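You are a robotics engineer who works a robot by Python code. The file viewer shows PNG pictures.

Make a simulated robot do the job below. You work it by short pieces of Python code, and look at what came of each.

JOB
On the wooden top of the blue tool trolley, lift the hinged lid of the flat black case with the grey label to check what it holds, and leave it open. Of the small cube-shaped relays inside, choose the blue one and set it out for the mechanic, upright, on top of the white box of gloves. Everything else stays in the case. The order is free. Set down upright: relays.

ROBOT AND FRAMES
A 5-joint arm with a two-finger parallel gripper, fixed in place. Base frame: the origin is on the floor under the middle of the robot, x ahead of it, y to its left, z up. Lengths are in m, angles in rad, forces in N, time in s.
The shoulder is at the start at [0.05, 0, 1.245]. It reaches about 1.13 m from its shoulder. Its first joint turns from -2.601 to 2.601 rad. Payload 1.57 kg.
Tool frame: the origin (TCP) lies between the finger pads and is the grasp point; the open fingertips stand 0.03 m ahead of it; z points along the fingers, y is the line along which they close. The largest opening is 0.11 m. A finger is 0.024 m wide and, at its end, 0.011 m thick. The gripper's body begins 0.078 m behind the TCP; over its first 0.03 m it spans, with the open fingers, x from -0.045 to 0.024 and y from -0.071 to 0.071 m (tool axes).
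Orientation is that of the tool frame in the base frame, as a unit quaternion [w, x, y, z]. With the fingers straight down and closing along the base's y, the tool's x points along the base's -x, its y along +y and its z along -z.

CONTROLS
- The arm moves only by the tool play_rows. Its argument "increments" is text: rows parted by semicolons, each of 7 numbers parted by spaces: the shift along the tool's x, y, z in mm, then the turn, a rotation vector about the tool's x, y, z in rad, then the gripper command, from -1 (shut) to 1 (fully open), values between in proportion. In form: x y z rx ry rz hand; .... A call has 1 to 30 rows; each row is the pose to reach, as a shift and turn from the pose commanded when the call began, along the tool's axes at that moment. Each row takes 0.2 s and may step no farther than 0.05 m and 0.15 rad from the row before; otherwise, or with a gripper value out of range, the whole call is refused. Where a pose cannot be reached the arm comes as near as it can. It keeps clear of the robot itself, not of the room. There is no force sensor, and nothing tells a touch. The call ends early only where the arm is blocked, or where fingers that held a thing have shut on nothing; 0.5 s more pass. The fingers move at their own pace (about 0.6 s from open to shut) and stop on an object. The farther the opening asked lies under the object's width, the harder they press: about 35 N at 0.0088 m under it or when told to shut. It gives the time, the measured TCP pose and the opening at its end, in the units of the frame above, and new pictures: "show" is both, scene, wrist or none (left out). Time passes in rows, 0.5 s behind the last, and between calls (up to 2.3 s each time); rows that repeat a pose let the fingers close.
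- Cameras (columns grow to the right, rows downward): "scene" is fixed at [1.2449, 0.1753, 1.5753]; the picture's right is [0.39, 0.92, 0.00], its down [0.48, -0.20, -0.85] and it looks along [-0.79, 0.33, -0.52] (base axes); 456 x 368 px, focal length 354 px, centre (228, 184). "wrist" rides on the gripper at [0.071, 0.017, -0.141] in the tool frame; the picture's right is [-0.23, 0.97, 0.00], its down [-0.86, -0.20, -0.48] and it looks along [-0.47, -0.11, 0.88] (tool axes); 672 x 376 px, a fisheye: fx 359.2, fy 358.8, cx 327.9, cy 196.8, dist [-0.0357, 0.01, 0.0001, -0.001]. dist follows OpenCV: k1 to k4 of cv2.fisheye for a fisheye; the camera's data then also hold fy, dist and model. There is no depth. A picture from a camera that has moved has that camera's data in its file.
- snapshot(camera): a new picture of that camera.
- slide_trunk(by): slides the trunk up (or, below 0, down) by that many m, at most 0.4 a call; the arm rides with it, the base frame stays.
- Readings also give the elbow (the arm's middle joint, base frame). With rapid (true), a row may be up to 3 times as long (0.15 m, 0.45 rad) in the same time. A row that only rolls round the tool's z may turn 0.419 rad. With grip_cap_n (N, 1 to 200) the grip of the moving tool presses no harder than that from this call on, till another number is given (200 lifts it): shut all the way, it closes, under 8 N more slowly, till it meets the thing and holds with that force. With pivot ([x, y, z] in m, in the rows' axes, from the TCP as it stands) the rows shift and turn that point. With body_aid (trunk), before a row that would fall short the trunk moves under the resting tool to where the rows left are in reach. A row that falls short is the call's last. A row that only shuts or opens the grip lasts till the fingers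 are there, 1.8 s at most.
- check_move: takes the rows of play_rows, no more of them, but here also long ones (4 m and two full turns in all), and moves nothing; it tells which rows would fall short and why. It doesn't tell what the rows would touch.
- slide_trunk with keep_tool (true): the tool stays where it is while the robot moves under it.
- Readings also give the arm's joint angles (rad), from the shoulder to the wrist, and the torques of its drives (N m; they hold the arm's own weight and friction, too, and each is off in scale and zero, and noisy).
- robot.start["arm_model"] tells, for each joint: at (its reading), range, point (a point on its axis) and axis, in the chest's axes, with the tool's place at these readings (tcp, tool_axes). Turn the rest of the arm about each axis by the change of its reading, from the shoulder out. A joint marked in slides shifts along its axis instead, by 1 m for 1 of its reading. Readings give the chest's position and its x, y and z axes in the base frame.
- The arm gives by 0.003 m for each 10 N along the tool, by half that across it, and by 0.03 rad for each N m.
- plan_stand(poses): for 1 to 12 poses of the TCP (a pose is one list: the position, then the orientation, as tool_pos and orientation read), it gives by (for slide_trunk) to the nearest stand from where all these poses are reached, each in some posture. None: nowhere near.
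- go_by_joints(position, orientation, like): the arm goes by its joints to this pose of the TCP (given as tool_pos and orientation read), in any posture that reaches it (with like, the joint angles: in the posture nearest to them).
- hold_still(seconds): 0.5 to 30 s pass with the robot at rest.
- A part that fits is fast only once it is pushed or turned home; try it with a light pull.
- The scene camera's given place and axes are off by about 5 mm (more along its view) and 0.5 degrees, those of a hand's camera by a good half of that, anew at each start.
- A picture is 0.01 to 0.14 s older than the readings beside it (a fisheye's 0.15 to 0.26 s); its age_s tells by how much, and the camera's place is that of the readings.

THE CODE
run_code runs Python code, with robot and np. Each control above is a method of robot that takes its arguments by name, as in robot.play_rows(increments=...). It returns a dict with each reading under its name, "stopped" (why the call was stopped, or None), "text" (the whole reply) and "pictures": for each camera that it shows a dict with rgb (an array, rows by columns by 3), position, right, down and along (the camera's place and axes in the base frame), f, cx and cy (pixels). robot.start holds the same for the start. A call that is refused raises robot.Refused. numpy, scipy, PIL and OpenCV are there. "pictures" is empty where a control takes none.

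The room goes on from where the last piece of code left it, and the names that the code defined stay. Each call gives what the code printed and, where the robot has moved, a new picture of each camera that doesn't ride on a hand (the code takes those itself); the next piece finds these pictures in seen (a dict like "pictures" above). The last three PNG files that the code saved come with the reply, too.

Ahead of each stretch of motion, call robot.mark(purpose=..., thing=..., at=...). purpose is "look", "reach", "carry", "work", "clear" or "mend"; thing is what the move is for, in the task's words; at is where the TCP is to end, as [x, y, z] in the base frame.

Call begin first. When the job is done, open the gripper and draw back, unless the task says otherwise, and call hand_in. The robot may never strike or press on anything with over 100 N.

Request:
begin()

```text
The code runs in /workdir/runs/start0.
t: 0.0
tool_pos: [0.7978, 0.1884, 1.0058]
orientation: [0.001, 0.0, 1.0, 0.001]
grip_width: 0.1098
joint angles: [-0.248, 0.0, 0.0, 0.251, 0.0, -1.571, 0.248]
joint torques: [-0.12, -0.04, -0.03, 0.03, 0.01, -0.03, -0.01]
elbow: [0.7012, 0.1681, 1.2471]
trunk travel left (down, up): [-0.74, 0.23]
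chest position: [0.0005, -0.0016, 1.2451]
chest axes: [[1.0, 0.0, -0.0001], [0.0, 1.0, 0.0], [0.0001, 0.0, 1.0]]
at 0 s; pictures: scene
```

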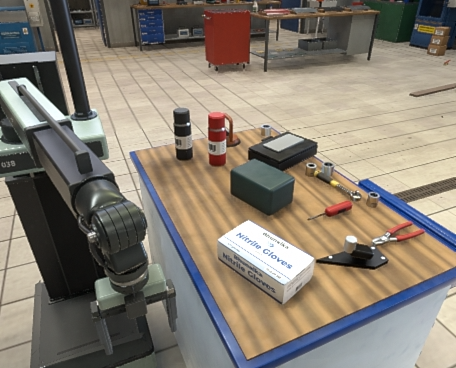

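```python
from PIL import Image
import pprint
s=robot.start
pprint.pprint({k:v for k,v in s.items() if k!='pictures'})
a=robot.snapshot(camera='scene'); b=robot.snapshot(camera='wrist')
print(b['text'])
S0=a['pictures']['scene']; W0=b['pictures']['wrist']
print({k:v for k,v in S0.items() if k!='rgb'});print({k:v for k,v in W0.items() if k!='rgb'})
Image.fromarray(S0['rgb']).resize((1368,1104),Image.LANCZOS).save('s.png')
Image.fromarray(W0['rgb']).resize((1344,752),Image.LANCZOS).save('w.png')
Image.fromarray(S0['rgb']).crop((220,110,350,220)).resize((1300,1100),Image.BICUBIC).save('c.png')
```

```text
{'arm_model': {'at': [-0.24696,
                      0.00017,
                      0.0,
                      0.25115,
                      -0.00017,
                      -1.5708,
                      0.24696],
               'axis': [[0.0001, 0.0, -1.0],
                        [0.0, 0.0, 0.0],
                        [0.0, 0.0, 0.0],
                        [0.9697, 0.2445, 0.0001],
                        [0.9697, 0.2445, 0.0001],
                        [0.2445, -0.9697, 0.0001],
                        [0.0002, 0.0, -1.0]],
               'point': [[0.0499, 0.0, -0.1098],
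                         [0.0499, 0.0, 0.0002],
                         [0.4378, 0.0977, 0.0002],
                         [0.7006, 0.164, 0.0002],
                         [0.7006, 0.164, 0.0002],
                         [0.7976, 0.1885, 0.0002],
                         [0.7976, 0.1885, -0.0648]],
               'range': [[-2.56563, 2.56563],
                         [0.0, 0.0],
                         [0.0, 0.0],
                         [0.0, 0.38397],
                         [-2.86234, 2.86234],
                         [-2.00713, 2.00713],
                         [-3.00197, 3.00197]],
               'slides': [False, False, False, True, False, False, False],
               'tcp': [0.7976, 0.1885, -0.2378],
               'tool_axes': [[-1.0, 0.0, -0.0002],
                             [0.0, 1.0, 0.0],
                             [0.0002, 0.0, -1.0]]},
 'chest axes': [[1.0, 0.0, -0.0001], [0.0, 1.0, 0.0], [0.0001, 0.0, 1.0]],
 'chest position': [0.0005, -0.0016, 1.2451],
 'elbow': [0.7012, 0.1681, 1.2471],
 'grip_width': 0.1098,
 'joint angles': [-0.248, 0.0, 0.0, 0.251, 0.0, -1.571, 0.248],
 'joint torques': [-0.12, -0.04, -0.03, 0.03, 0.01, -0.03, -0.01],
 'orientation': [0.001, 0.0, 1.0, 0.001],
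 'stopped': None,
 't': 0.0,
 'text': 't: 0.0\n'
         'tool_pos: [0.7978, 0.1884, 1.0058]\n'
         'orientation: [0.001, 0.0, 1.0, 0.001]\n'
         'grip_width: 0.1098\n'
         'joint angles: [-0.248, 0.0, 0.0, 0.251, 0.0, -1.571, 0.248]\n'
         'joint torques: [-0.12, -0.04, -0.03, 0.03, 0.01, -0.03, -0.01]\n'
         'elbow: [0.7012, 0.1681, 1.2471]\n'
         'trunk travel left (down, up): [-0.74, 0.23]\n'
         'chest position: [0.0005, -0.0016, 1.2451]\n'
         'chest axes: [[1.0, 0.0, -0.0001], [0.0, 1.0, 0.0], [0.0001, 0.0, '
         '1.0]]',
 'tool_pos': [0.7978, 0.1884, 1.0058],
 'trunk travel left (down, up)': [-0.74, 0.23]}
taken
{'position': array([1.2449, 0.1753, 1.5753]), 'right': array([0.3896, 0.921 , 0.    ]), 'down': array([ 0.4777, -0.2021, -0.8549]), 'along': array([-0.7874,  0.3331, -0.5187]), 'f': 354.2, 'cx': 228.0, 'cy': 184.0, 'age_s': 0.034}
{'position': array([0.7266, 0.2056, 1.1482]), 'right': array([ 2.275e-01,  9.737e-01, -2.000e-04]), 'down': array([ 0.8549, -0.1996,  0.4788]), 'along': array([ 0.4662, -0.1091, -0.8779]), 'f': 359.2, 'cx': 327.9, 'cy': 196.8, 'fy': 358.8, 'dist': array([-0.0357,  0.01  ,  0.0001, -0.001 ]), 'model': 'fisheye', 'age_s': 0.206}
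at 0 s; pictures: s.png, w.png, c.png
```

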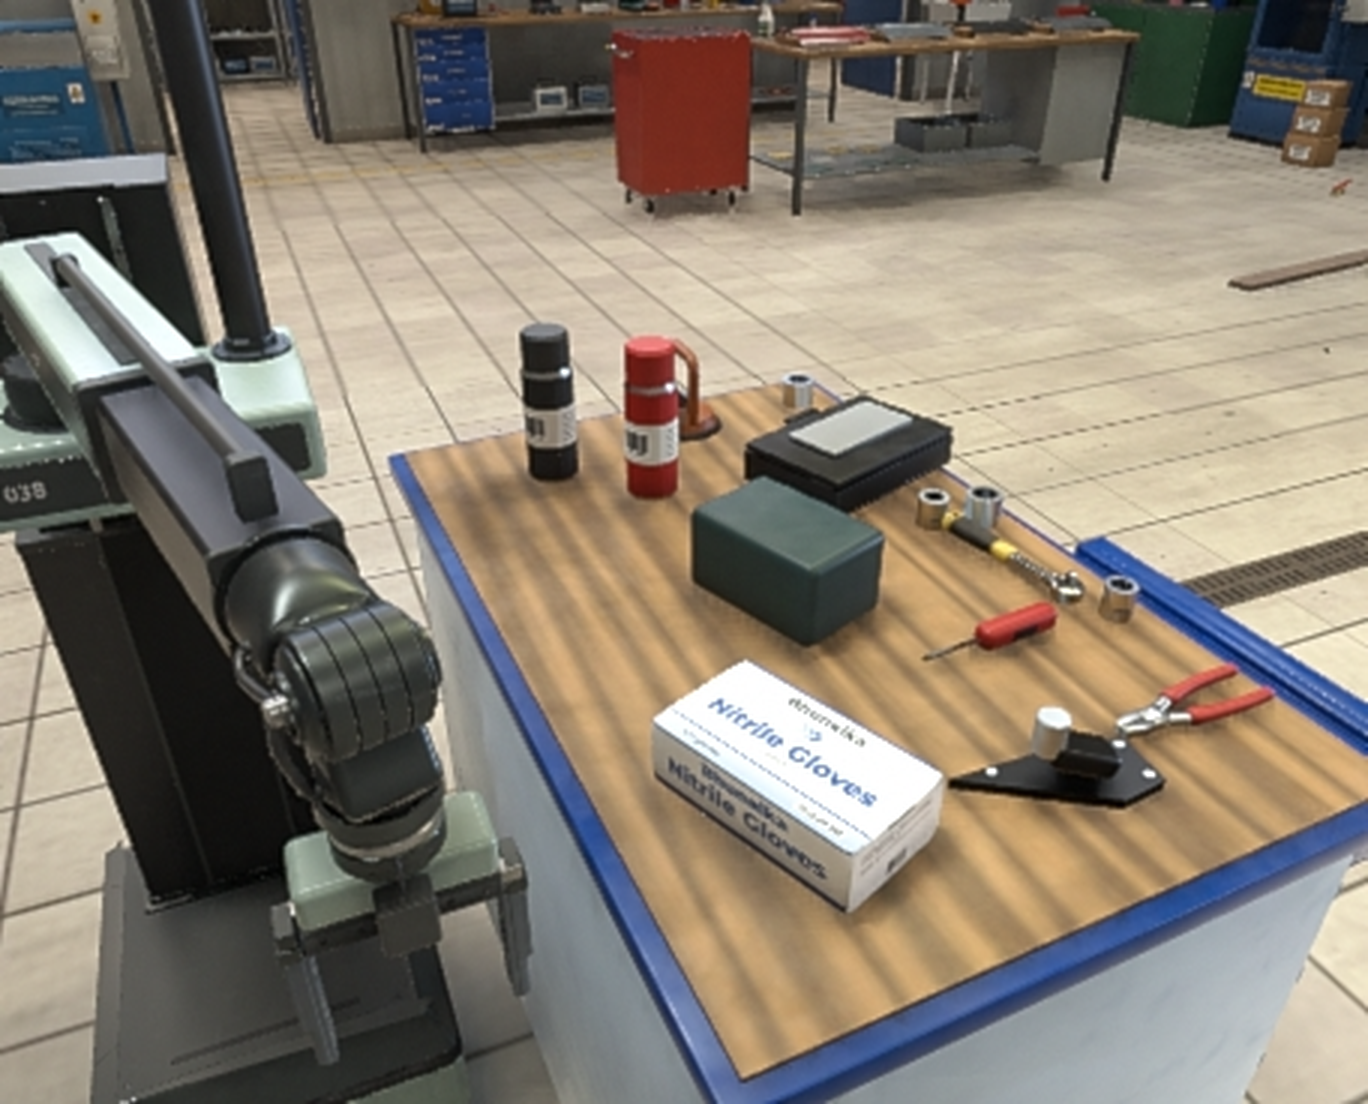

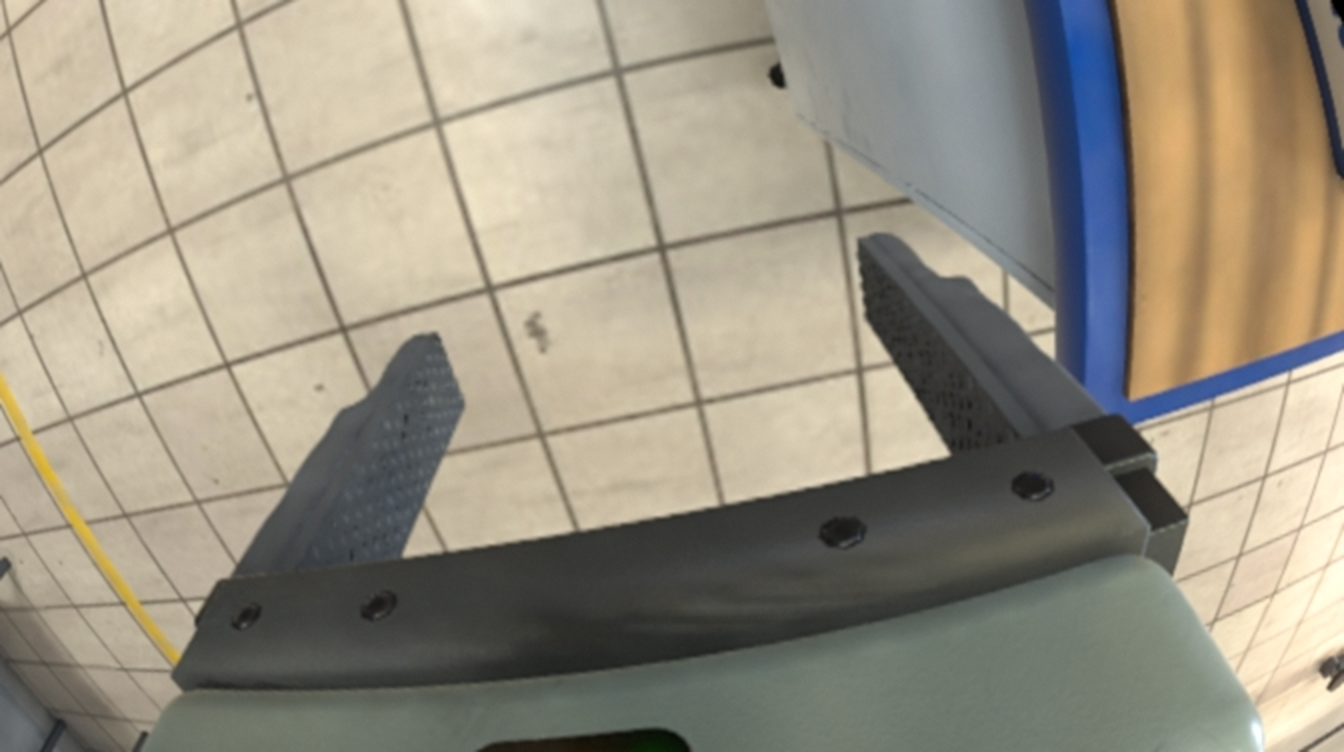

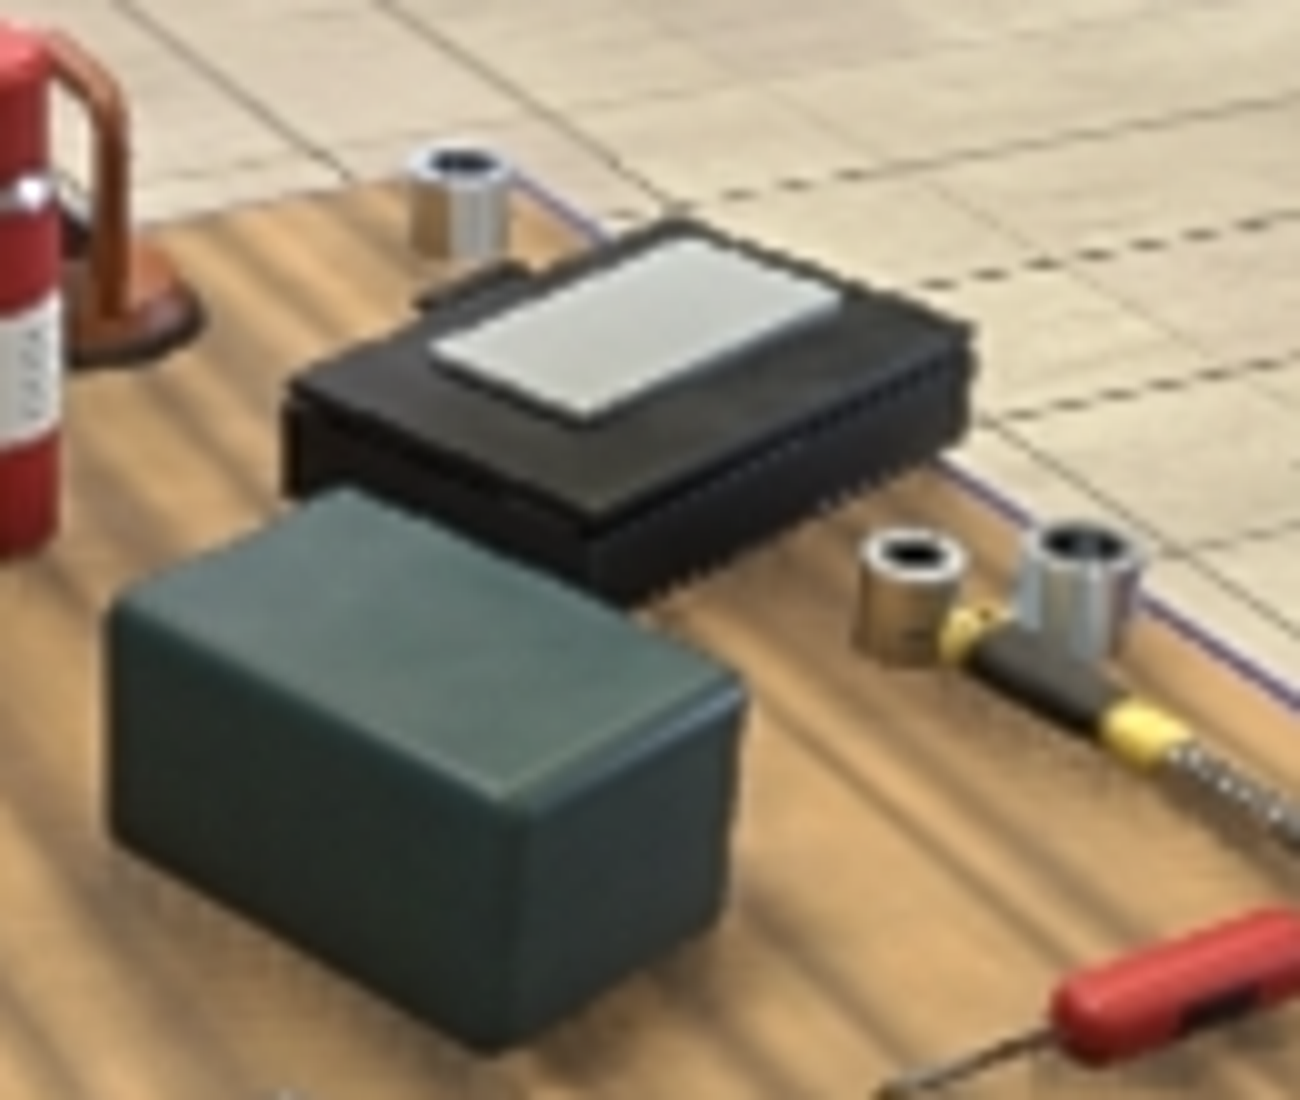

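```python
import cv2
from scipy.spatial.transform import Rotation as Rot
from scipy.optimize import least_squares
def ray(P,u,v):
    if 'dist' in P:
        K=np.array([[P['f'],0,P['cx']],[0,P['fy'],P['cy']],[0,0,1]])
        x,y=cv2.fisheye.undistortPoints(np.array([[[u,v]]],float),K,np.array(P['dist'],float))[0,0]
    else: x,y=(u-P['cx'])/P['f'],(v-P['cy'])/P['f']
    d=x*np.array(P['right'])+y*np.array(P['down'])+np.array(P['along'])
    return np.array(P['position']),d/np.linalg.norm(d)
def proj(P,X):
    X=np.atleast_2d(X)-P['position']
    c=np.stack([X@P['right'],X@P['down'],X@P['along']],1)
    if 'dist' in P:
        r=np.hypot(c[:,0],c[:,1]);th=np.arctan2(r,c[:,2]);k=P['dist']
        td=th*(1+k[0]*th**2+k[1]*th**4+k[2]*th**6+k[3]*th**8)
        return np.stack([P['cx']+P['f']*td*c[:,0]/r,P['cy']+P['fy']*td*c[:,1]/r],1)
    return np.stack([P['cx']+P['f']*c[:,0]/c[:,2],P['cy']+P['f']*c[:,1]/c[:,2]],1)
def onz(P,u,v,z):
    o,d=ray(P,u,v);return o+d*(z-o[2])/d[2]
def tri(obs):
    A=np.zeros((3,3));b=np.zeros(3)
    for P,u,v in obs:
        o,d=ray(P,u,v);M=np.eye(3)-np.outer(d,d);A+=M;b+=M@o
    X=np.linalg.solve(A,b)
    return X,[np.round(proj(P,X)[0]-[u,v],1) for P,u,v in obs]
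np.set_printoptions(precision=4,suppress=True)
print(tri([(S0,742/3-.33,1079/3-.33),(W0,563.7,199.3)]))
for z in (0.88,0.9,0.92):
    print(z,[onz(S0,u/3,v/3,z) for u,v in [(742,1079),(403,456),(810,378),(1368,802)]])
print(robot.check_move(increments='0 0 -100 0 0 0 1')['text'])
print(robot.check_move(increments='0 0 -200 0 0 0 1; 200 300 -200 0 0 0 1')['text'])
```

```text
(array([0.8854, 0.3661, 0.9354]), [array([-0.4,  0.4]), array([ 1.2, -0.3])])
0.88 [array([0.8546, 0.3841, 0.88  ]), array([-0.2255,  0.3451,  0.88  ]), array([-0.2595,  1.0481,  0.88  ]), array([0.8351, 1.0238, 0.88  ])]
0.9 [array([0.8658, 0.3781, 0.9   ]), array([-0.1832,  0.3402,  0.9   ]), array([-0.2163,  1.023 ,  0.9   ]), array([0.8469, 0.9994, 0.9   ])]
0.92 [array([0.877 , 0.3721, 0.92  ]), array([-0.1409,  0.3353,  0.92  ]), array([-0.173 ,  0.9979,  0.92  ]), array([0.8587, 0.975 , 0.92  ])]
would fall short: row 1 (row 1: the arm can't take that pose from this posture; short by 0.101 m and 0.0 rad; the last pose is in reach with the trunk moved by 0.1 m; with body_aid the robot looks for a place from which the rows are in reach)
would fall short: row 1, 2 (row 1: the arm can't take that pose from this posture; short by 0.201 m and 0.0 rad; the last pose is in reach with the trunk moved by 0.2 m; with body_aid the robot looks for a place from which the rows are in reach)
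at 0 s; pictures: scene
```

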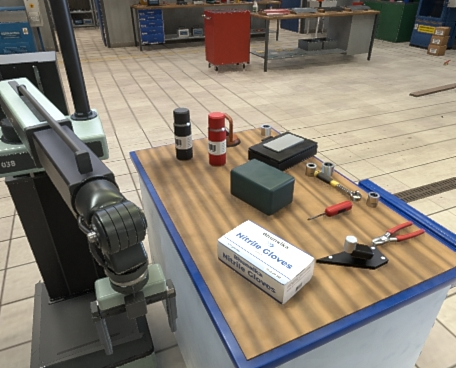

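```python
ZT=0.935
def c2(u,v): return (220+u/10-.5,110+v/10-.5)
for dz in (-3,-10,-20,-40,10,30):
    print(dz,robot.check_move(increments=f'0 0 {dz} 0 0 0 1')['text'])
def height(P,base,top):
    B=onz(P,*base,ZT);o,d=ray(P,*top)
    t=((B-o)[:2]@d[:2])/(d[:2]@d[:2]);return B,o+t*d
print('case',height(S0,c2(968,440),c2(972,328)))
print('green',height(S0,c2(495,1055),c2(505,805)))
print('gloves',height(S0,(848/3,911/3),(851/3,853/3)))
print('red',height(S0,(652/3,487/3),(650/3,345/3)))
print('black',height(S0,(553/3,470/3),(544/3,331/3)))
print('socket',height(S0,c2(462,250),c2(462,162)))
print('orange',height(S0,c2(110,315),c2(100,60)))
for z in (0.98,0.99):
  print([onz(S0,*c2(u,v),z) for u,v in [(288,382),(597,520),(972,328),(680,218),(415,302),(508,262)]])
print([onz(S0,u/3,v/3,1.005) for u,v in [(653,717),(746,660),(943,775),(851,853)]])
print([onz(S0,*c2(u,v),1.02) for u,v in [(105,605),(345,483),(748,682),(505,805)]])
```

```text
-3 would fall short: row 1 (row 1: the arm can't take that pose from this posture; short by 0.003 m and 0.0 rad; no clear posture reaches the last pose from here; with body_aid the robot looks for a place from which the rows are in reach)
-10 would fall short: row 1 (row 1: the arm can't take that pose from this posture; short by 0.01 m and 0.0 rad; no clear posture reaches the last pose from here; with body_aid the robot looks for a place from which the rows are in reach)
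-20 would fall short: row 1 (row 1: the arm can't take that pose from this posture; short by 0.02 m and 0.0 rad; no clear posture reaches the last pose from here; with body_aid the robot looks for a place from which the rows are in reach)
-40 would fall short: row 1 (row 1: the arm can't take that pose from this posture; short by 0.041 m and 0.0 rad; no clear posture reaches the last pose from here; with body_aid the robot looks for a place from which the rows are in reach)
10 would fall short: row 1 (row 1: the arm can't take that pose from this posture; short by 0.01 m and 0.0 rad; no clear posture reaches the last pose from here; with body_aid the robot looks for a place from which the rows are in reach)
30 would fall short: row 1 (row 1: the arm can't take that pose from this posture; short by 0.03 m and 0.0 rad; no clear posture reaches the last pose from here; with body_aid the robot looks for a place from which the rows are in reach)
case (array([0.1927, 1.0098, 0.935 ]), array([0.1898, 1.0062, 0.9841]))
green (array([0.4892, 0.6306, 0.935 ]), array([0.4879, 0.6285, 1.0248]))
gloves (array([0.7962, 0.498 , 0.935 ]), array([0.7947, 0.4958, 0.9955]))
red (array([0.1077, 0.6115, 0.935 ]), array([0.1079, 0.6121, 1.1269]))
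black (array([0.0112, 0.5079, 0.935 ]), array([0.0115, 0.509 , 1.1271]))
socket (array([-0.0585,  0.9121,  0.935 ]), array([-0.0597,  0.91  ,  0.9773]))
orange (array([-0.0555,  0.7372,  0.935 ]), array([-0.0573,  0.733 ,  1.0513]))
[array([0.1208, 0.7368, 0.98  ]), array([0.2688, 0.7894, 0.98  ]), array([0.1825, 1.0119, 0.98  ]), array([0.0391, 0.9628, 0.98  ]), array([0.0727, 0.8175, 0.98  ]), array([0.0517, 0.872 , 0.98  ])]
[array([0.1397, 0.7274, 0.99  ]), array([0.2852, 0.7791, 0.99  ]), array([0.2003, 0.9979, 0.99  ]), array([0.0593, 0.9495, 0.99  ]), array([0.0924, 0.8067, 0.99  ]), array([0.0717, 0.8603, 0.99  ])]
[array([0.6106, 0.4159, 1.005 ]), array([0.5705, 0.5203, 1.005 ]), array([0.7611, 0.5962, 1.005 ]), array([0.802 , 0.4906, 1.005 ])]
[array([0.3241, 0.5719, 1.02  ]), array([0.2767, 0.6821, 1.02  ]), array([0.4475, 0.7368, 1.02  ]), array([0.4814, 0.6324, 1.02  ])]
at 0 s; pictures: scene
```

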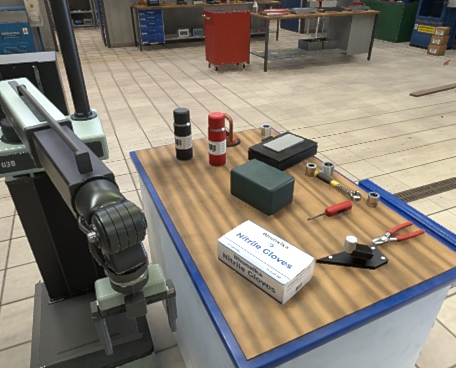

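```python
L=0.238; SH=np.array([0.05,0.])
def q2R(q): return Rot.from_quat([q[1],q[2],q[3],q[0]]).as_matrix()
Rdown=np.diag([-1.,1,-1])
def Rz(a): return Rot.from_rotvec([0,0,a]).as_matrix()
cmd={'p':np.array([0.7978,0.1884,1.0065]),'R':Rdown.copy(),'g':1.0}
def rows_of(poses):
    out=[]
    for p,R,g in poses:
        d=cmd['R'].T@(p-cmd['p'])*1000; r=Rot.from_matrix(cmd['R'].T@R).as_rotvec()
        out.append(' '.join(f'{x:.2f}' for x in d)+' '+' '.join(f'{x:.5f}' for x in r)+f' {g:.3f}')
    return '; '.join(out)
def steps(poses):
    P=[(cmd['p'],cmd['R'],0)]+list(poses)
    return max(np.linalg.norm(a[0]-b[0]) for a,b in zip(P,P[1:])),max(Rot.from_matrix(a[1].T@b[1]).magnitude() for a,b in zip(P,P[1:]))
def report(r):
    global last
    last=r
    print(r['text'],'\nstopped:',r['stopped'])
    print('cmd',cmd['p'],'err',np.array(r['tool_pos'])-cmd['p'],Rot.from_matrix(q2R(r['orientation'])@cmd['R'].T).as_rotvec())
def play(poses,show='both',**k):
    r=robot.play_rows(increments=rows_of(poses),show=show,**k)
    cmd['p'],cmd['R'],cmd['g']=poses[-1][0].copy(),poses[-1][1].copy(),poses[-1][2]
    report(r);return r
def check(poses):
    print(len(poses),steps(poses),robot.check_move(increments=rows_of(poses))['text'])
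def trunk(by):
    r=robot.slide_trunk(by=float(by));cmd['p']=cmd['p']+[0,0,by];report(r);return r
def wrist_of(p,R): return p-L*R[:,2]
def ease(N,a=0.25):
    t=(np.arange(N)+.5)/N;v=np.minimum(1,np.minimum(t,1-t)/a);v=np.sin(v*np.pi/2);return np.cumsum(v)/v.sum()
def swing(wxy,R1,N,g=None,a=0.25):
    w0=wrist_of(cmd['p'],cmd['R']);d0=w0[:2]-SH;d1=np.array(wxy)[:2]-SH
    r0,r1=np.linalg.norm(d0),np.linalg.norm(d1);a0,a1=np.arctan2(d0[1],d0[0]),np.arctan2(d1[1],d1[0])
    A=Rz(-a0)@cmd['R'];B=Rz(-a1)@R1;rv=Rot.from_matrix(A.T@B).as_rotvec();out=[]
    g=cmd['g'] if g is None else g
    for s in ease(N,a):
        an=a0+s*(a1-a0);r=r0+s*(r1-r0);R=Rz(an)@A@Rot.from_rotvec(s*rv).as_matrix()
        w=np.array([SH[0]+r*np.cos(an),SH[1]+r*np.sin(an),w0[2]])
        out.append((w+L*R[:,2],R,g))
    return out
def save(P,name,box=None,k=2,gamma=1):
    im=P['rgb']
    if gamma!=1: im=(255*(im/255.)**gamma).astype(np.uint8)
    im=Image.fromarray(im)
    if box: im=im.crop(box)
    im.resize((im.width*k,im.height*k),Image.BICUBIC).save(name)
an=np.radians(84)
P1=swing(SH+0.83*np.array([np.cos(an),np.sin(an)]),Rz(np.radians(104))@Rdown,27,a=0.2)
check(P1)
print('carriage',onz(S0,315/3,410/3,1.13),onz(S0,290/3,345/3,1.13))
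im=cv2.resize(S0['rgb'],None,fx=4,fy=4,interpolation=cv2.INTER_CUBIC)
ax=np.array([0.9697,0.2445,0]);sd=np.array([-0.2445,0.9697,0])
for a_,b_ in [(1,1),(-1,1),(-1,-1)]:
    pts=proj(S0,[np.array([0.05,0,1.245])+ax*r+sd*0.035*a_+[0,0,0.035*b_] for r in (0.42,0.67)])
    pts=((pts+.5)*4).astype(int);cv2.line(im,tuple(pts[0]),tuple(pts[1]),(255,0,0),1)
Image.fromarray(im[300:1472,0:900]).save('o.png')
```

```text
27 (np.float64(0.04340424263742069), 0.07858175453923781) would fall short: row 16 (row 16: the arm can't take that pose from this posture; short by 0.011 m and 0.017 rad; another posture of the arm reaches the last pose; with body_aid the robot looks for a place from which the rows are in reach)
carriage [0.1587 0.2196 1.13  ] [-0.0511  0.2145  1.13  ]
at 0 s; pictures: scene, o.png
```

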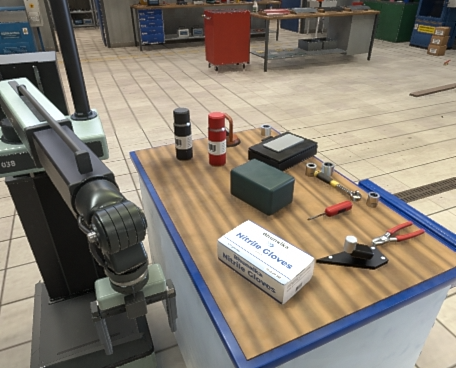

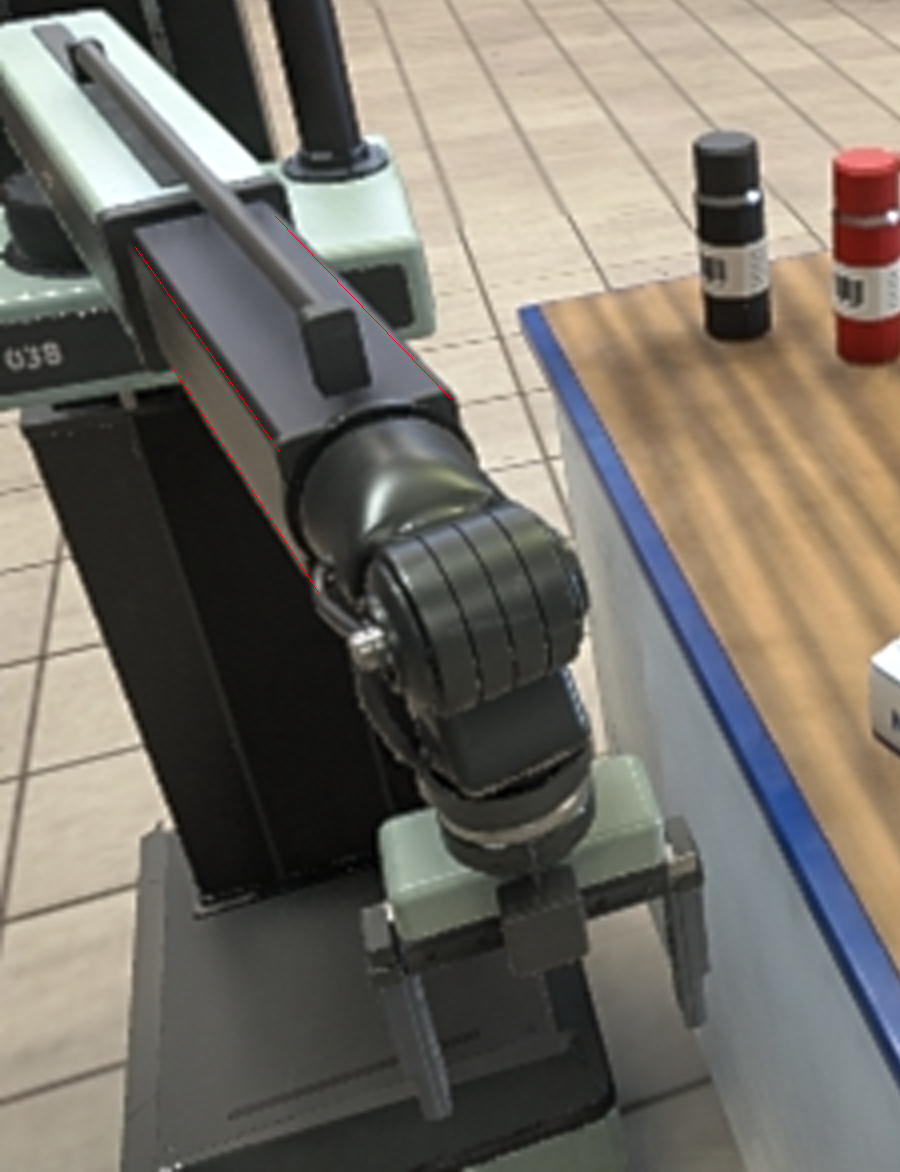

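```python
for deg,N in [(84,27),(84,28),(84,30),(100,30),(110,30),(120,30)]:
    an=np.radians(deg)
    P=swing(SH+0.83*np.array([np.cos(an),np.sin(an)]),Rz(np.radians(104))@Rdown,N,a=0.2)
    print(deg);check(P)
w=wrist_of(*P1[15][:2]);print(w,np.degrees(np.arctan2(w[1],w[0]-.05)))
print(rows_of(P1[13:18]))
for z in (1.1,1.15,1.2): print(onz(S0,248/3,345/3,z),onz(S0,0,(405+300)/4,z-.07),onz(S0,432/4,(335+300)/4,z-.07))
```

```text
84
27 (np.float64(0.04340424263742069), 0.07858175453923781) would fall short: row 16 (row 16: the arm can't take that pose from this posture; short by 0.011 m and 0.017 rad; another posture of the arm reaches the last pose; with body_aid the robot looks for a place from which the rows are in reach)
84
28 (np.float64(0.04186294817047696), 0.07577454000538127) would fall short: row 16 (row 16: the arm can't take that pose from this posture; short by 0.01 m and 0.017 rad; another posture of the arm reaches the last pose; with body_aid the robot looks for a place from which the rows are in reach)
84
30 (np.float64(0.03902865468394855), 0.07073463127617717) every row is in reach
100
30 (np.float64(0.04793718808251193), 0.07073463127617728) would fall short: row 16, 25, 26 (row 16: the arm can't take that pose from this posture; short by 0.012 m and 0.017 rad; another posture of the arm reaches the last pose; with body_aid the robot looks for a place from which the rows are in reach)
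110
30 (np.float64(0.05350644110428742), 0.07073463127617734) would fall short: row 26, 27, 28, 29, 30 (row 26: the arm would meet the robot's body; short by 0.04 m and 0.052 rad; no clear posture reaches the last pose from here; with body_aid the robot looks for a place from which the rows are in reach)
120
30 (np.float64(0.05907615450397455), 0.07073463127617712) would fall short: row 24, 25, 26, 27, 28, 29, 30 (row 24: the arm would meet the robot's body; short by 0.06 m and 0.07 rad; no clear posture reaches the last pose from here; with body_aid the robot looks for a place from which the rows are in reach)
[0.4938 0.6739 1.2445] 56.631303430990336
238.65 431.07 0.00 0.00000 0.00000 -0.94686 1.000; 270.53 459.12 0.00 0.00000 0.00000 -1.02544 1.000; 303.96 485.52 0.00 0.00000 0.00000 -1.10403 1.000; 338.85 510.20 0.00 0.00000 0.00000 -1.18261 1.000; 375.10 533.07 0.00 0.00000 0.00000 -1.26119 1.000
[-0.1592  0.168   1.1   ] [ 0.1012 -0.1032  1.03  ] [0.1091 0.2176 1.03  ]
[-0.0115  0.1687  1.15  ] [ 0.2061 -0.0776  1.08  ] [0.2133 0.2137 1.08  ]
[0.1362 0.1695 1.2   ] [ 0.311  -0.0521  1.13  ] [0.3174 0.2098 1.13  ]
at 0 s; pictures: scene
```

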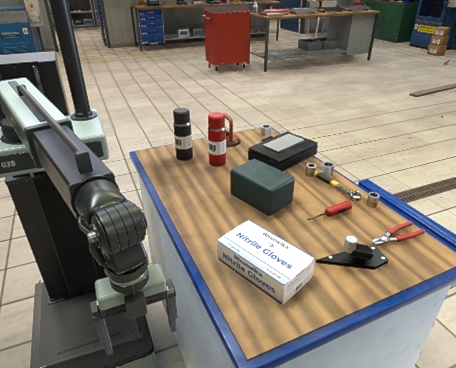

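```python
for deg in (96,98,100,101,102,103,104,106):
    an=np.radians(deg)
    P=swing(SH+0.70*np.array([np.cos(an),np.sin(an)]),Rz(np.radians(104))@Rdown,30,a=0.15)
    print(deg);check(P)
```

```text
96
30 (np.float64(0.04084733149485489), 0.06783355099284324) every row is in reach
98
30 (np.float64(0.04184089551475703), 0.06783355099284316) every row is in reach
100
30 (np.float64(0.042834537582953074), 0.06783355099284313) would fall short: row 16 (row 16: the arm can't take that pose from this posture; short by 0.01 m and 0.017 rad; another posture of the arm reaches the last pose; with body_aid the robot looks for a place from which the rows are in reach)
101
30 (np.float64(0.0433313856925302), 0.06783355099284316) would fall short: row 16, 29, 30 (row 16: the arm can't take that pose from this posture; short by 0.011 m and 0.017 rad; no clear posture reaches the last pose from here; with body_aid the robot looks for a place from which the rows are in reach)
102
30 (np.float64(0.04382825075770755), 0.06783355099284338) would fall short: row 16, 29, 30 (row 16: the arm can't take that pose from this posture; short by 0.011 m and 0.017 rad; no clear posture reaches the last pose from here; with body_aid the robot looks for a place from which the rows are in reach)
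103
30 (np.float64(0.04432513200046673), 0.06783355099284324) would fall short: row 16, 28, 29, 30 (row 16: the arm can't take that pose from this posture; short by 0.011 m and 0.017 rad; no clear posture reaches the last pose from here; with body_aid the robot looks for a place from which the rows are in reach)
104
30 (np.float64(0.04482202867492019), 0.06783355099284315) would fall short: row 16, 28, 29, 30 (row 16: the arm can't take that pose from this posture; short by 0.011 m and 0.017 rad; no clear posture reaches the last pose from here; with body_aid the robot looks for a place from which the rows are in reach)
106
30 (np.float64(0.045815865485579414), 0.06783355099284329) would fall short: row 16, 27, 28, 29, 30 (row 16: the arm can't take that pose from this posture; short by 0.011 m and 0.017 rad; no clear posture reaches the last pose from here; with body_aid the robot looks for a place from which the rows are in reach)
at 0 s; pictures: scene
```

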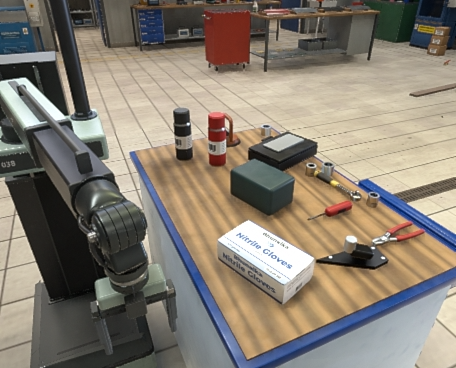

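```python
robot.mark(purpose='reach',thing='hinged lid of the flat black case',at=[0.07,0.84,1.02])
trunk(0.10)
an=np.radians(81)
P1=swing(SH+0.83*np.array([np.cos(an),np.sin(an)]),Rz(np.radians(102))@Rdown,30,a=0.18)
check(P1)
r=play(P1)
S1=robot.snapshot(camera='scene')['pictures']['scene'];W1=robot.snapshot(camera='wrist')['pictures']['wrist']
save(W1,'w.png',gamma=0.7);save(S1,'s.png',k=3)
```

```text
t: 1.7
tool_pos: [0.7983, 0.1888, 1.1059]
orientation: [0.001, 0.0, 1.0, 0.001]
grip_width: 0.1098
joint angles: [-0.246, 0.0, 0.0, 0.251, 0.0, -1.571, 0.246]
joint torques: [0.21, -0.05, -0.01, -0.14, 0.0, -0.06, -0.01]
elbow: [0.7018, 0.1659, 1.3441]
trunk travel left (down, up): [-0.84, 0.13]
chest position: [0.0, 0.0005, 1.3447]
chest axes: [[1.0, 0.0, -0.0002], [0.0, 1.0, -0.0001], [0.0002, 0.0001, 1.0]] 
stopped: None
cmd [0.7978 0.1884 1.1065] err [ 0.0005  0.0004 -0.0006] [ 0.002 -0.002  0.   ]
30 (np.float64(0.03681873032971101), 0.06821146596362121) every row is in reach
t: 4.8
tool_pos: [0.6215, 0.5579, 1.1055]
orientation: [0.001, -0.39, 0.921, -0.004]
grip_width: 0.1098
joint angles: [-0.777, 0.0, 0.0, 0.279, -0.009, -1.573, -0.024]
joint torques: [0.19, 0.02, -0.04, 0.1, 0.07, 0.04, 0.02]
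elbow: [0.5462, 0.4904, 1.3436]
out of reach, approached as far as the arm can: row 14 (row 14: the arm can't take that pose from this posture; short by 0.012 m and 0.017 rad)
joints allow a turn about the tool's z of: [2.967, -2.967]
trunk travel left (down, up): [-0.84, 0.13]
chest position: [-0.0001, 0.0004, 1.3446]
chest axes: [[1.0, 0.0, -0.0001], [0.0, 1.0, 0.0], [0.0001, 0.0, 1.0]] 
stopped: None
cmd [0.1798 0.8198 1.1065] err [ 0.4417 -0.2619 -0.001 ] [-0.0036 -0.0078 -0.9791]
at 5 s; pictures: scene, w.png, s.png
```

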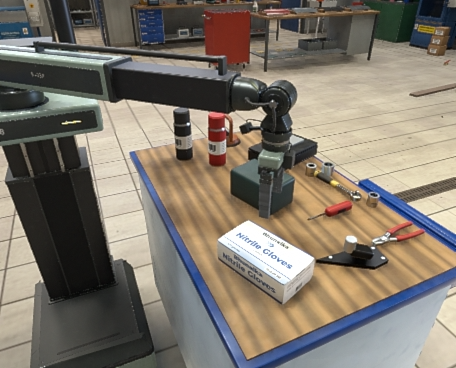

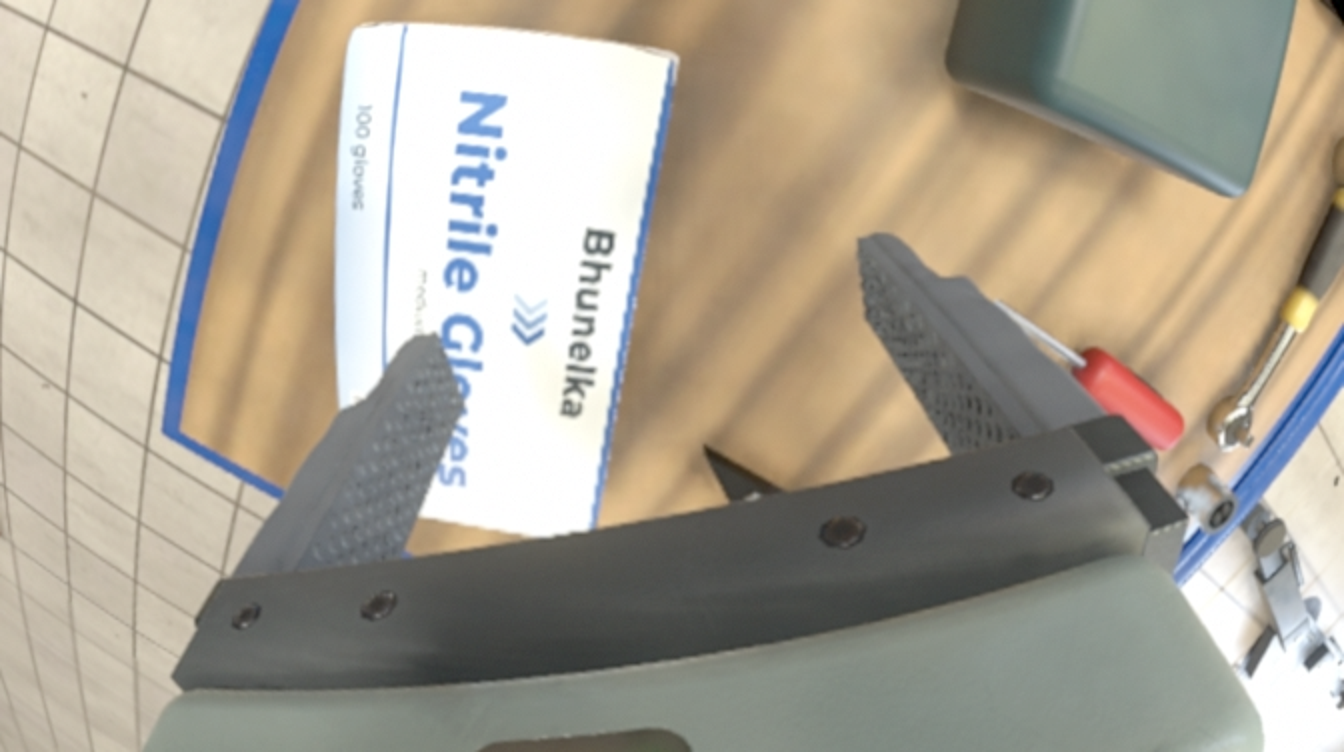

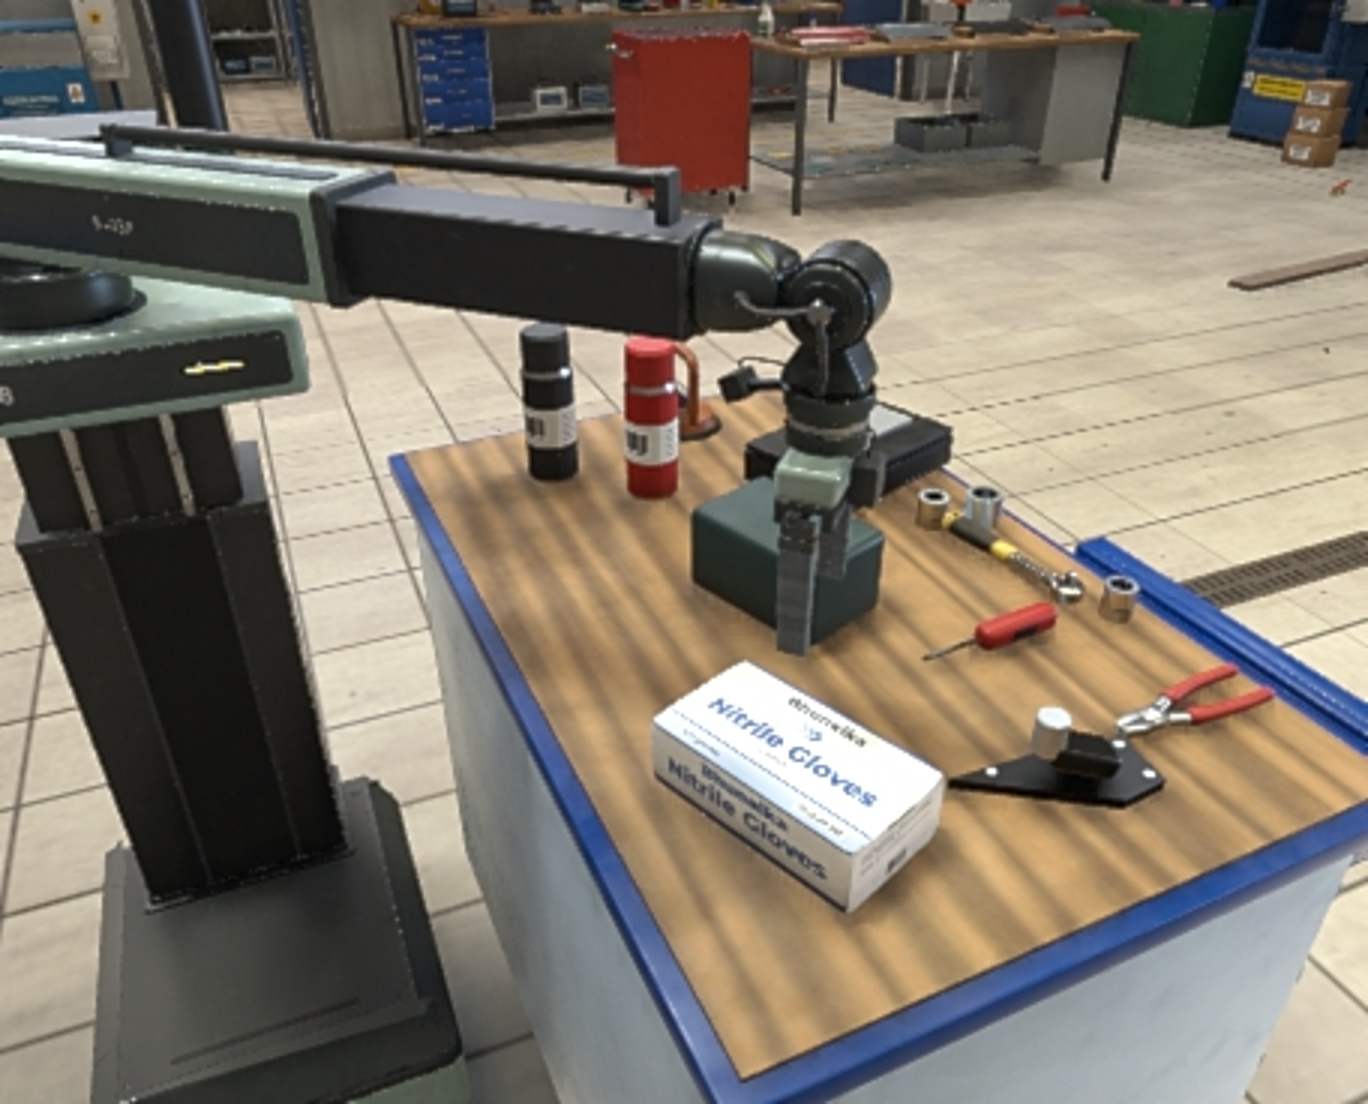

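```python
for i in (11,12,13,14): print(i+1,P1[i][0],np.array(last['tool_pos'])-P1[i][0],Rot.from_matrix(q2R(last['orientation'])@P1[i][1].T).as_rotvec())
def w2(u,v,k=2,o=(0,0)): return (o[0]+(u+.5)/k-.5,o[1]+(v+.5)/k-.5)
print(tri([(S1,*w2(653,718,3)),(W1,*w2(352,26))]))
print(tri([(S1,*w2(746,660,3)),(W1,*w2(677,56))]))
print(tri([(S1,*w2(742,1079,3)),(W1,*w2(180,430))]))
print(tri([(S1,*w2(948,780,3)),(W1,*w2(705,445))]))
print(tri([(S1,*w2(1121,583,3)),(W1,*w2(1220,513))]))
print(tri([(W0,563.7,199.3),(W1,*w2(180,430))]))
# probe the commanded pose: ask for points beyond the reach in several directions
cmd['p'],cmd['R']=P1[13][0].copy(),P1[13][1].copy()
for deg in (-45,0,45,90):
    an=np.radians(deg);p=np.r_[SH+0.95*np.array([np.cos(an),np.sin(an)]),cmd['p'][2]]
    print(deg);check([(p,Rz(an)@Rdown,1)])
print(robot.check_move(increments='0 0 0 0 0 0 1')['text'])
```

```text
12 [0.6591 0.509  1.1065] [-0.0376  0.0489 -0.001 ] [-0.0069 -0.0046  0.1156]
13 [0.6374 0.5373 1.1065] [-0.0159  0.0206 -0.001 ] [-0.0067 -0.0048  0.0474]
14 [0.6144 0.5646 1.1065] [ 0.0071 -0.0067 -0.001 ] [-0.0065 -0.005  -0.0208]
15 [0.5901 0.5909 1.1065] [ 0.0314 -0.033  -0.001 ] [-0.0064 -0.0053 -0.089 ]
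(array([0.6065, 0.4185, 1.0003]), [array([0.7, 0.2]), array([-1.3, -2. ])])
(array([0.5612, 0.5255, 0.9981]), [array([ 0.5, -0. ]), array([-1.1, -1.7])])
(array([0.8853, 0.3713, 0.9335]), [array([2., 0.]), array([-1.9, -2.4])])
(array([0.7121, 0.6439, 0.9409]), [array([ 0., -0.]), array([-0.1, -0.1])])
(array([0.5607, 0.9607, 0.9692]), [array([-0.2,  0.3]), array([0.6, 0.6])])
(array([0.8928, 0.3718, 0.9268]), [array([0.4, 1. ]), array([ 0.2, -0.7])])
-45
1 (np.float64(1.2409906582518209), 1.6073046159509354) would fall short: row 1 (row 1: the arm can't take that pose from this posture; short by 1.041 m and 1.361 rad; no clear posture reaches the last pose from here; with body_aid the robot looks for a place from which the rows are in reach)
0
1 (np.float64(0.6836907657903472), 0.821906452553487) would fall short: row 1 (row 1: the arm can't take that pose from this posture; short by 0.487 m and 0.576 rad; no clear posture reaches the last pose from here; with body_aid the robot looks for a place from which the rows are in reach)
45
1 (np.float64(0.15167050041819463), 0.03650828915603866) would fall short: row 1 (row 1: joint 2 at its end (1 is at the shoulder); short by 0.053 m and 0.017 rad; no clear posture reaches the last pose from here; with body_aid the robot looks for a place from which the rows are in reach)
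90
1 (np.float64(0.6834551914669049), 0.7488898742414094) would fall short: row 1 (row 1: the arm can't take that pose from this posture; short by 0.489 m and 0.541 rad; no clear posture reaches the last pose from here; with body_aid the robot looks for a place from which the rows are in reach)
every row is in reach
at 5 s; pictures: scene
```

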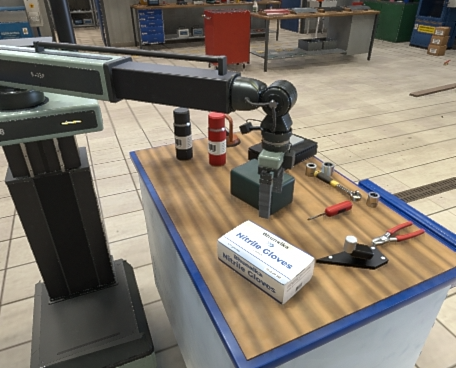

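```python
def sync():
    cmd['p']=np.array(last['tool_pos']);cmd['R']=q2R(last['orientation'])
import re
def short(poses):
    t=robot.check_move(increments=rows_of(poses))['text'];return t[:150]
for mode in ('meas','level'):
    sync()
    if mode=='level':
        x=cmd['R'][:,0];cmd['R']=Rz(np.arctan2(-x[1],-x[0]))@Rdown
    for N in (16,20,24,30):
        for dz in (-0.002,0,0.002):
            an=np.radians(81)
            P=swing(SH+0.83*np.array([np.cos(an),np.sin(an)]),Rz(np.radians(102))@Rdown,N,a=0.2)
            P=[(p+[0,0,dz*(i+1)/N],R,g) for i,(p,R,g) in enumerate(P)]
            print(mode,N,dz,round(steps(P)[0],4),short(P))
```

```text
meas 16 -0.002 0.0386 would fall short: row 5, 6, 7 (row 5: the arm can't take that pose from this posture; short by 0.02 m and 0.035 rad; another posture of the arm reache
meas 16 0 0.0386 would fall short: row 16 (row 16: the arm can't take that pose from this posture; short by 0.009 m and 0.017 rad; another posture of the arm reaches t
meas 16 0.002 0.0386 would fall short: row 13, 14, 15, 16 (row 13: the arm can't take that pose from this posture; short by 0.02 m and 0.035 rad; no clear posture reaches 
meas 20 -0.002 0.0309 would fall short: row 5, 6, 7 (row 5: the arm can't take that pose from this posture; short by 0.021 m and 0.035 rad; another posture of the arm reach
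meas 20 0 0.0309 would fall short: row 16, 18, 19 (row 16: the arm can't take that pose from this posture; short by 0.01 m and 0.017 rad; another posture of the arm re
meas 20 0.002 0.0309 would fall short: row 14, 15, 16, 17, 18, 19, 20 (row 14: the arm can't take that pose from this posture; short by 0.021 m and 0.035 rad; no clear pos
meas 24 -0.002 0.0257 would fall short: row 5, 6, 7, 9 (row 5: the arm can't take that pose from this posture; short by 0.026 m and 0.052 rad; another posture of the arm re
meas 24 0 0.0257 every row is in reach
meas 24 0.002 0.0257 would fall short: row 16, 17, 18, 19, 20, 21, 22, 23, 24 (row 16: the arm can't take that pose from this posture; short by 0.017 m and 0.035 rad; no c
meas 30 -0.002 0.0206 would fall short: row 5, 6, 7, 9 (row 5: the arm can't take that pose from this posture; short by 0.01 m and 0.017 rad; another posture of the arm rea
meas 30 0 0.0206 every row is in reach
meas 30 0.002 0.0206 would fall short: row 21, 23, 24, 25, 26, 27, 28, 29, 30 (row 21: the arm can't take that pose from this posture; short by 0.011 m and 0.017 rad; no c
level 16 -0.002 0.0386 would fall short: row 3, 4, 5, 6, 7, 8, 9, 10, 11, 12, 13, 14, 15, 16 (row 3: the arm can't take that pose from this posture; short by 0.012 m and 0.0
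level 16 0 0.0386 would fall short: row 5, 6, 7, 8, 9, 10, 11, 12 (row 5: the arm can't take that pose from this posture; short by 0.039 m and 0.07 rad; no clear postur
level 16 0.002 0.0386 would fall short: row 5, 6, 7 (row 5: the arm can't take that pose from this posture; short by 0.02 m and 0.035 rad; another posture of the arm reache
level 20 -0.002 0.0309 would fall short: row 4, 5, 6, 7, 8, 9, 10, 11, 12, 13, 15, 18, 19, 20 (row 4: the arm can't take that pose from this posture; short by 0.02 m and 0.0
level 20 0 0.0309 would fall short: row 5, 6, 7, 8, 9, 10, 11, 12 (row 5: the arm can't take that pose from this posture; short by 0.031 m and 0.052 rad; no clear postu
level 20 0.002 0.0309 would fall short: row 5, 6, 7 (row 5: the arm can't take that pose from this posture; short by 0.011 m and 0.017 rad; another posture of the arm reach
level 24 -0.002 0.0257 would fall short: row 4, 5, 6, 7, 8, 9, 10, 11, 12, 13, 15, 18, 19, 20, 21, 22, 23, 24 (row 4: the arm can't take that pose from this posture; short b
level 24 0 0.0257 would fall short: row 5, 6, 7, 8, 9, 10, 11, 12 (row 5: the arm can't take that pose from this posture; short by 0.026 m and 0.052 rad; no clear postu
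level 24 0.002 0.0257 would fall short: row 5, 6, 7 (row 5: the arm can't take that pose from this posture; short by 0.013 m and 0.017 rad; another posture of the arm reach
level 30 -0.002 0.0206 would fall short: row 4, 5, 6, 7, 8, 9, 10, 11, 12, 13, 15, 18, 19, 20, 21, 22, 23, 24, 25, 26, 27, 28, 29, 30 (row 4: the arm can't take that pose fr
level 30 0 0.0206 would fall short: row 5, 6, 7, 8, 9, 10, 11, 12 (row 5: the arm can't take that pose from this posture; short by 0.019 m and 0.035 rad; no clear postu
level 30 0.002 0.0206 would fall short: row 5, 6, 7, 9 (row 5: the arm can't take that pose from this posture; short by 0.01 m and 0.017 rad; another posture of the arm rea
at 5 s; pictures: scene
```

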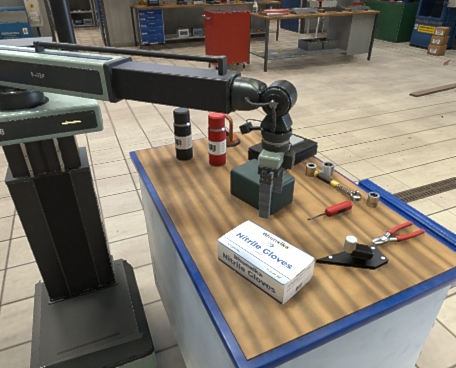

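```python
import time
def ok(poses): return robot.check_move(increments=rows_of(poses))['text'].startswith('every row')
def window(f,lo=-0.006,hi=0.006,st=0.0003):
    xs=sorted(np.arange(lo,hi+1e-9,st),key=abs);x0=next((x for x in xs if f(x)),None)
    if x0 is None: return None
    out=[]
    for sg in (-1,1):
        a,b=x0,x0+sg*0.008
        for _ in range(8):
            m=(a+b)/2
            if f(m): a=m
            else: b=m
        out.append(a)
    return out
def calib(verbose=True):
    w=wrist_of(cmd['p'],cmd['R']);d=w[:2]-SH;r=np.linalg.norm(d);an=np.arctan2(d[1],d[0])
    er=np.r_[d/r,0];et=np.cross([0,0,1],er)
    room=max(0.0,min(0.15,(np.radians(99)-an)*r))
    D=[-et*0.15-er*0.02,et*room-er*0.02,-er*min(0.2,r-0.54),-er*0.02]
    if r<0.84: D.append(er*(0.895-r))
    A=[];b=[]
    for e in D:
        f=lambda x:ok([(cmd['p']+(e+[0,0,x])*s,cmd['R'],cmd['g']) for s in (0.2,0.4,0.6,0.8,1)])
        wd=window(f)
        if verbose: print(e,None if wd is None else np.array(wd)*1000)
        if wd: A.append([e[0],e[1],1]);b.append(np.mean(wd))
    s=np.linalg.lstsq(np.array(A),np.array(b),rcond=None)[0]
    if verbose: print('slopes',s*1000,'res',(np.array(A)@s-b)*1000)
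    # the true level plane is z = s0 x + s1 y + s2 in the assumed frame
    C=Rot.from_rotvec([-s[1],s[0],0]).as_matrix();cmd['R']=C@cmd['R'];cmd['dz']=s[2]
    return s
sync();t0=time.time();calib();calib();print(time.time()-t0)
```

```text
[ 0.0908 -0.1211 -0.    ] [1.9125 6.8812]
[-0.1193  0.0931  0.    ] [-0.5313  4.4375]
[-0.1428 -0.1401 -0.    ] [1.075  6.0125]
[-0.0143 -0.014  -0.    ] [0.2062 5.1437]
[0.0686 0.0673 0.    ] [0.35   5.3187]
slopes [ 3.9308 -7.5549  2.9992] res [-0.1261 -0.1261 -0.0477  0.3739 -0.0739]
[ 0.0905 -0.1213 -0.    ] [0.65   5.6187]
[-0.1191  0.0934  0.    ] [0.6187 5.5875]
[-0.1431 -0.1397 -0.    ] [0.6    5.5062]
[-0.0143 -0.014  -0.    ] [0.1437 5.1125]
[0.0692 0.0675 0.    ] [0.6    5.5687]
slopes [ 0.0779 -0.0696  3.0009] res [-0.118  -0.118  -0.0537  0.3726 -0.0828]
63.3688530921936
at 5 s; pictures: scene
```

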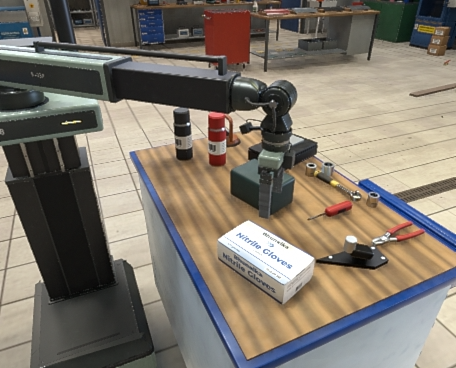

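```python
H=wrist_of(cmd['p'],cmd['R'])[2]
cmd['p'][2]-=0.0029
def level(poses,n=1):
    out=[]
    for i,(p,R,g) in enumerate(poses):
        out.append((p+[0,0,(H-wrist_of(p,R)[2])*min(1,(i+1)/n)],R,g))
    return out
def trunk(by):
    global H
    r=robot.slide_trunk(by=float(by));cmd['p']=cmd['p']+[0,0,by];H+=by;report(r);return r
an=np.radians(81)
P2=level(swing(SH+0.83*np.array([np.cos(an),np.sin(an)]),Rz(np.radians(102))@Rdown,15,a=0.25))
check(P2)
if ok(P2):
    r=play(P2)
    S2=robot.snapshot(camera='scene')['pictures']['scene'];W2=robot.snapshot(camera='wrist')['pictures']['wrist']
    save(W2,'w.png',gamma=0.7);save(S2,'s.png',k=3)
```

```text
15 (np.float64(0.04281819879236802), 0.07952282547395984) every row is in reach
t: 8.3
tool_pos: [0.1805, 0.818, 1.1056]
orientation: [0.001, 0.778, -0.629, 0.002]
grip_width: 0.1098
joint angles: [-1.414, 0.0, 0.0, 0.309, -0.002, -1.574, -0.367]
joint torques: [-0.59, -0.04, 0.0, 0.25, 0.1, -0.02, 0.04]
elbow: [0.1643, 0.7221, 1.3462]
joints allow a turn about the tool's z of: [0.0, 0.0]
trunk travel left (down, up): [-0.84, 0.13]
chest position: [-0.0004, 0.0005, 1.3446]
chest axes: [[1.0, 0.0, 0.0], [0.0, 1.0, -0.0001], [0.0, 0.0001, 1.0]] 
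stopped: None
cmd [0.1798 0.8198 1.1055] err [ 0.0007 -0.0018  0.0001] [-0.0041 -0.0018  0.0016]
at 8 s; pictures: scene, w.png, s.png
```

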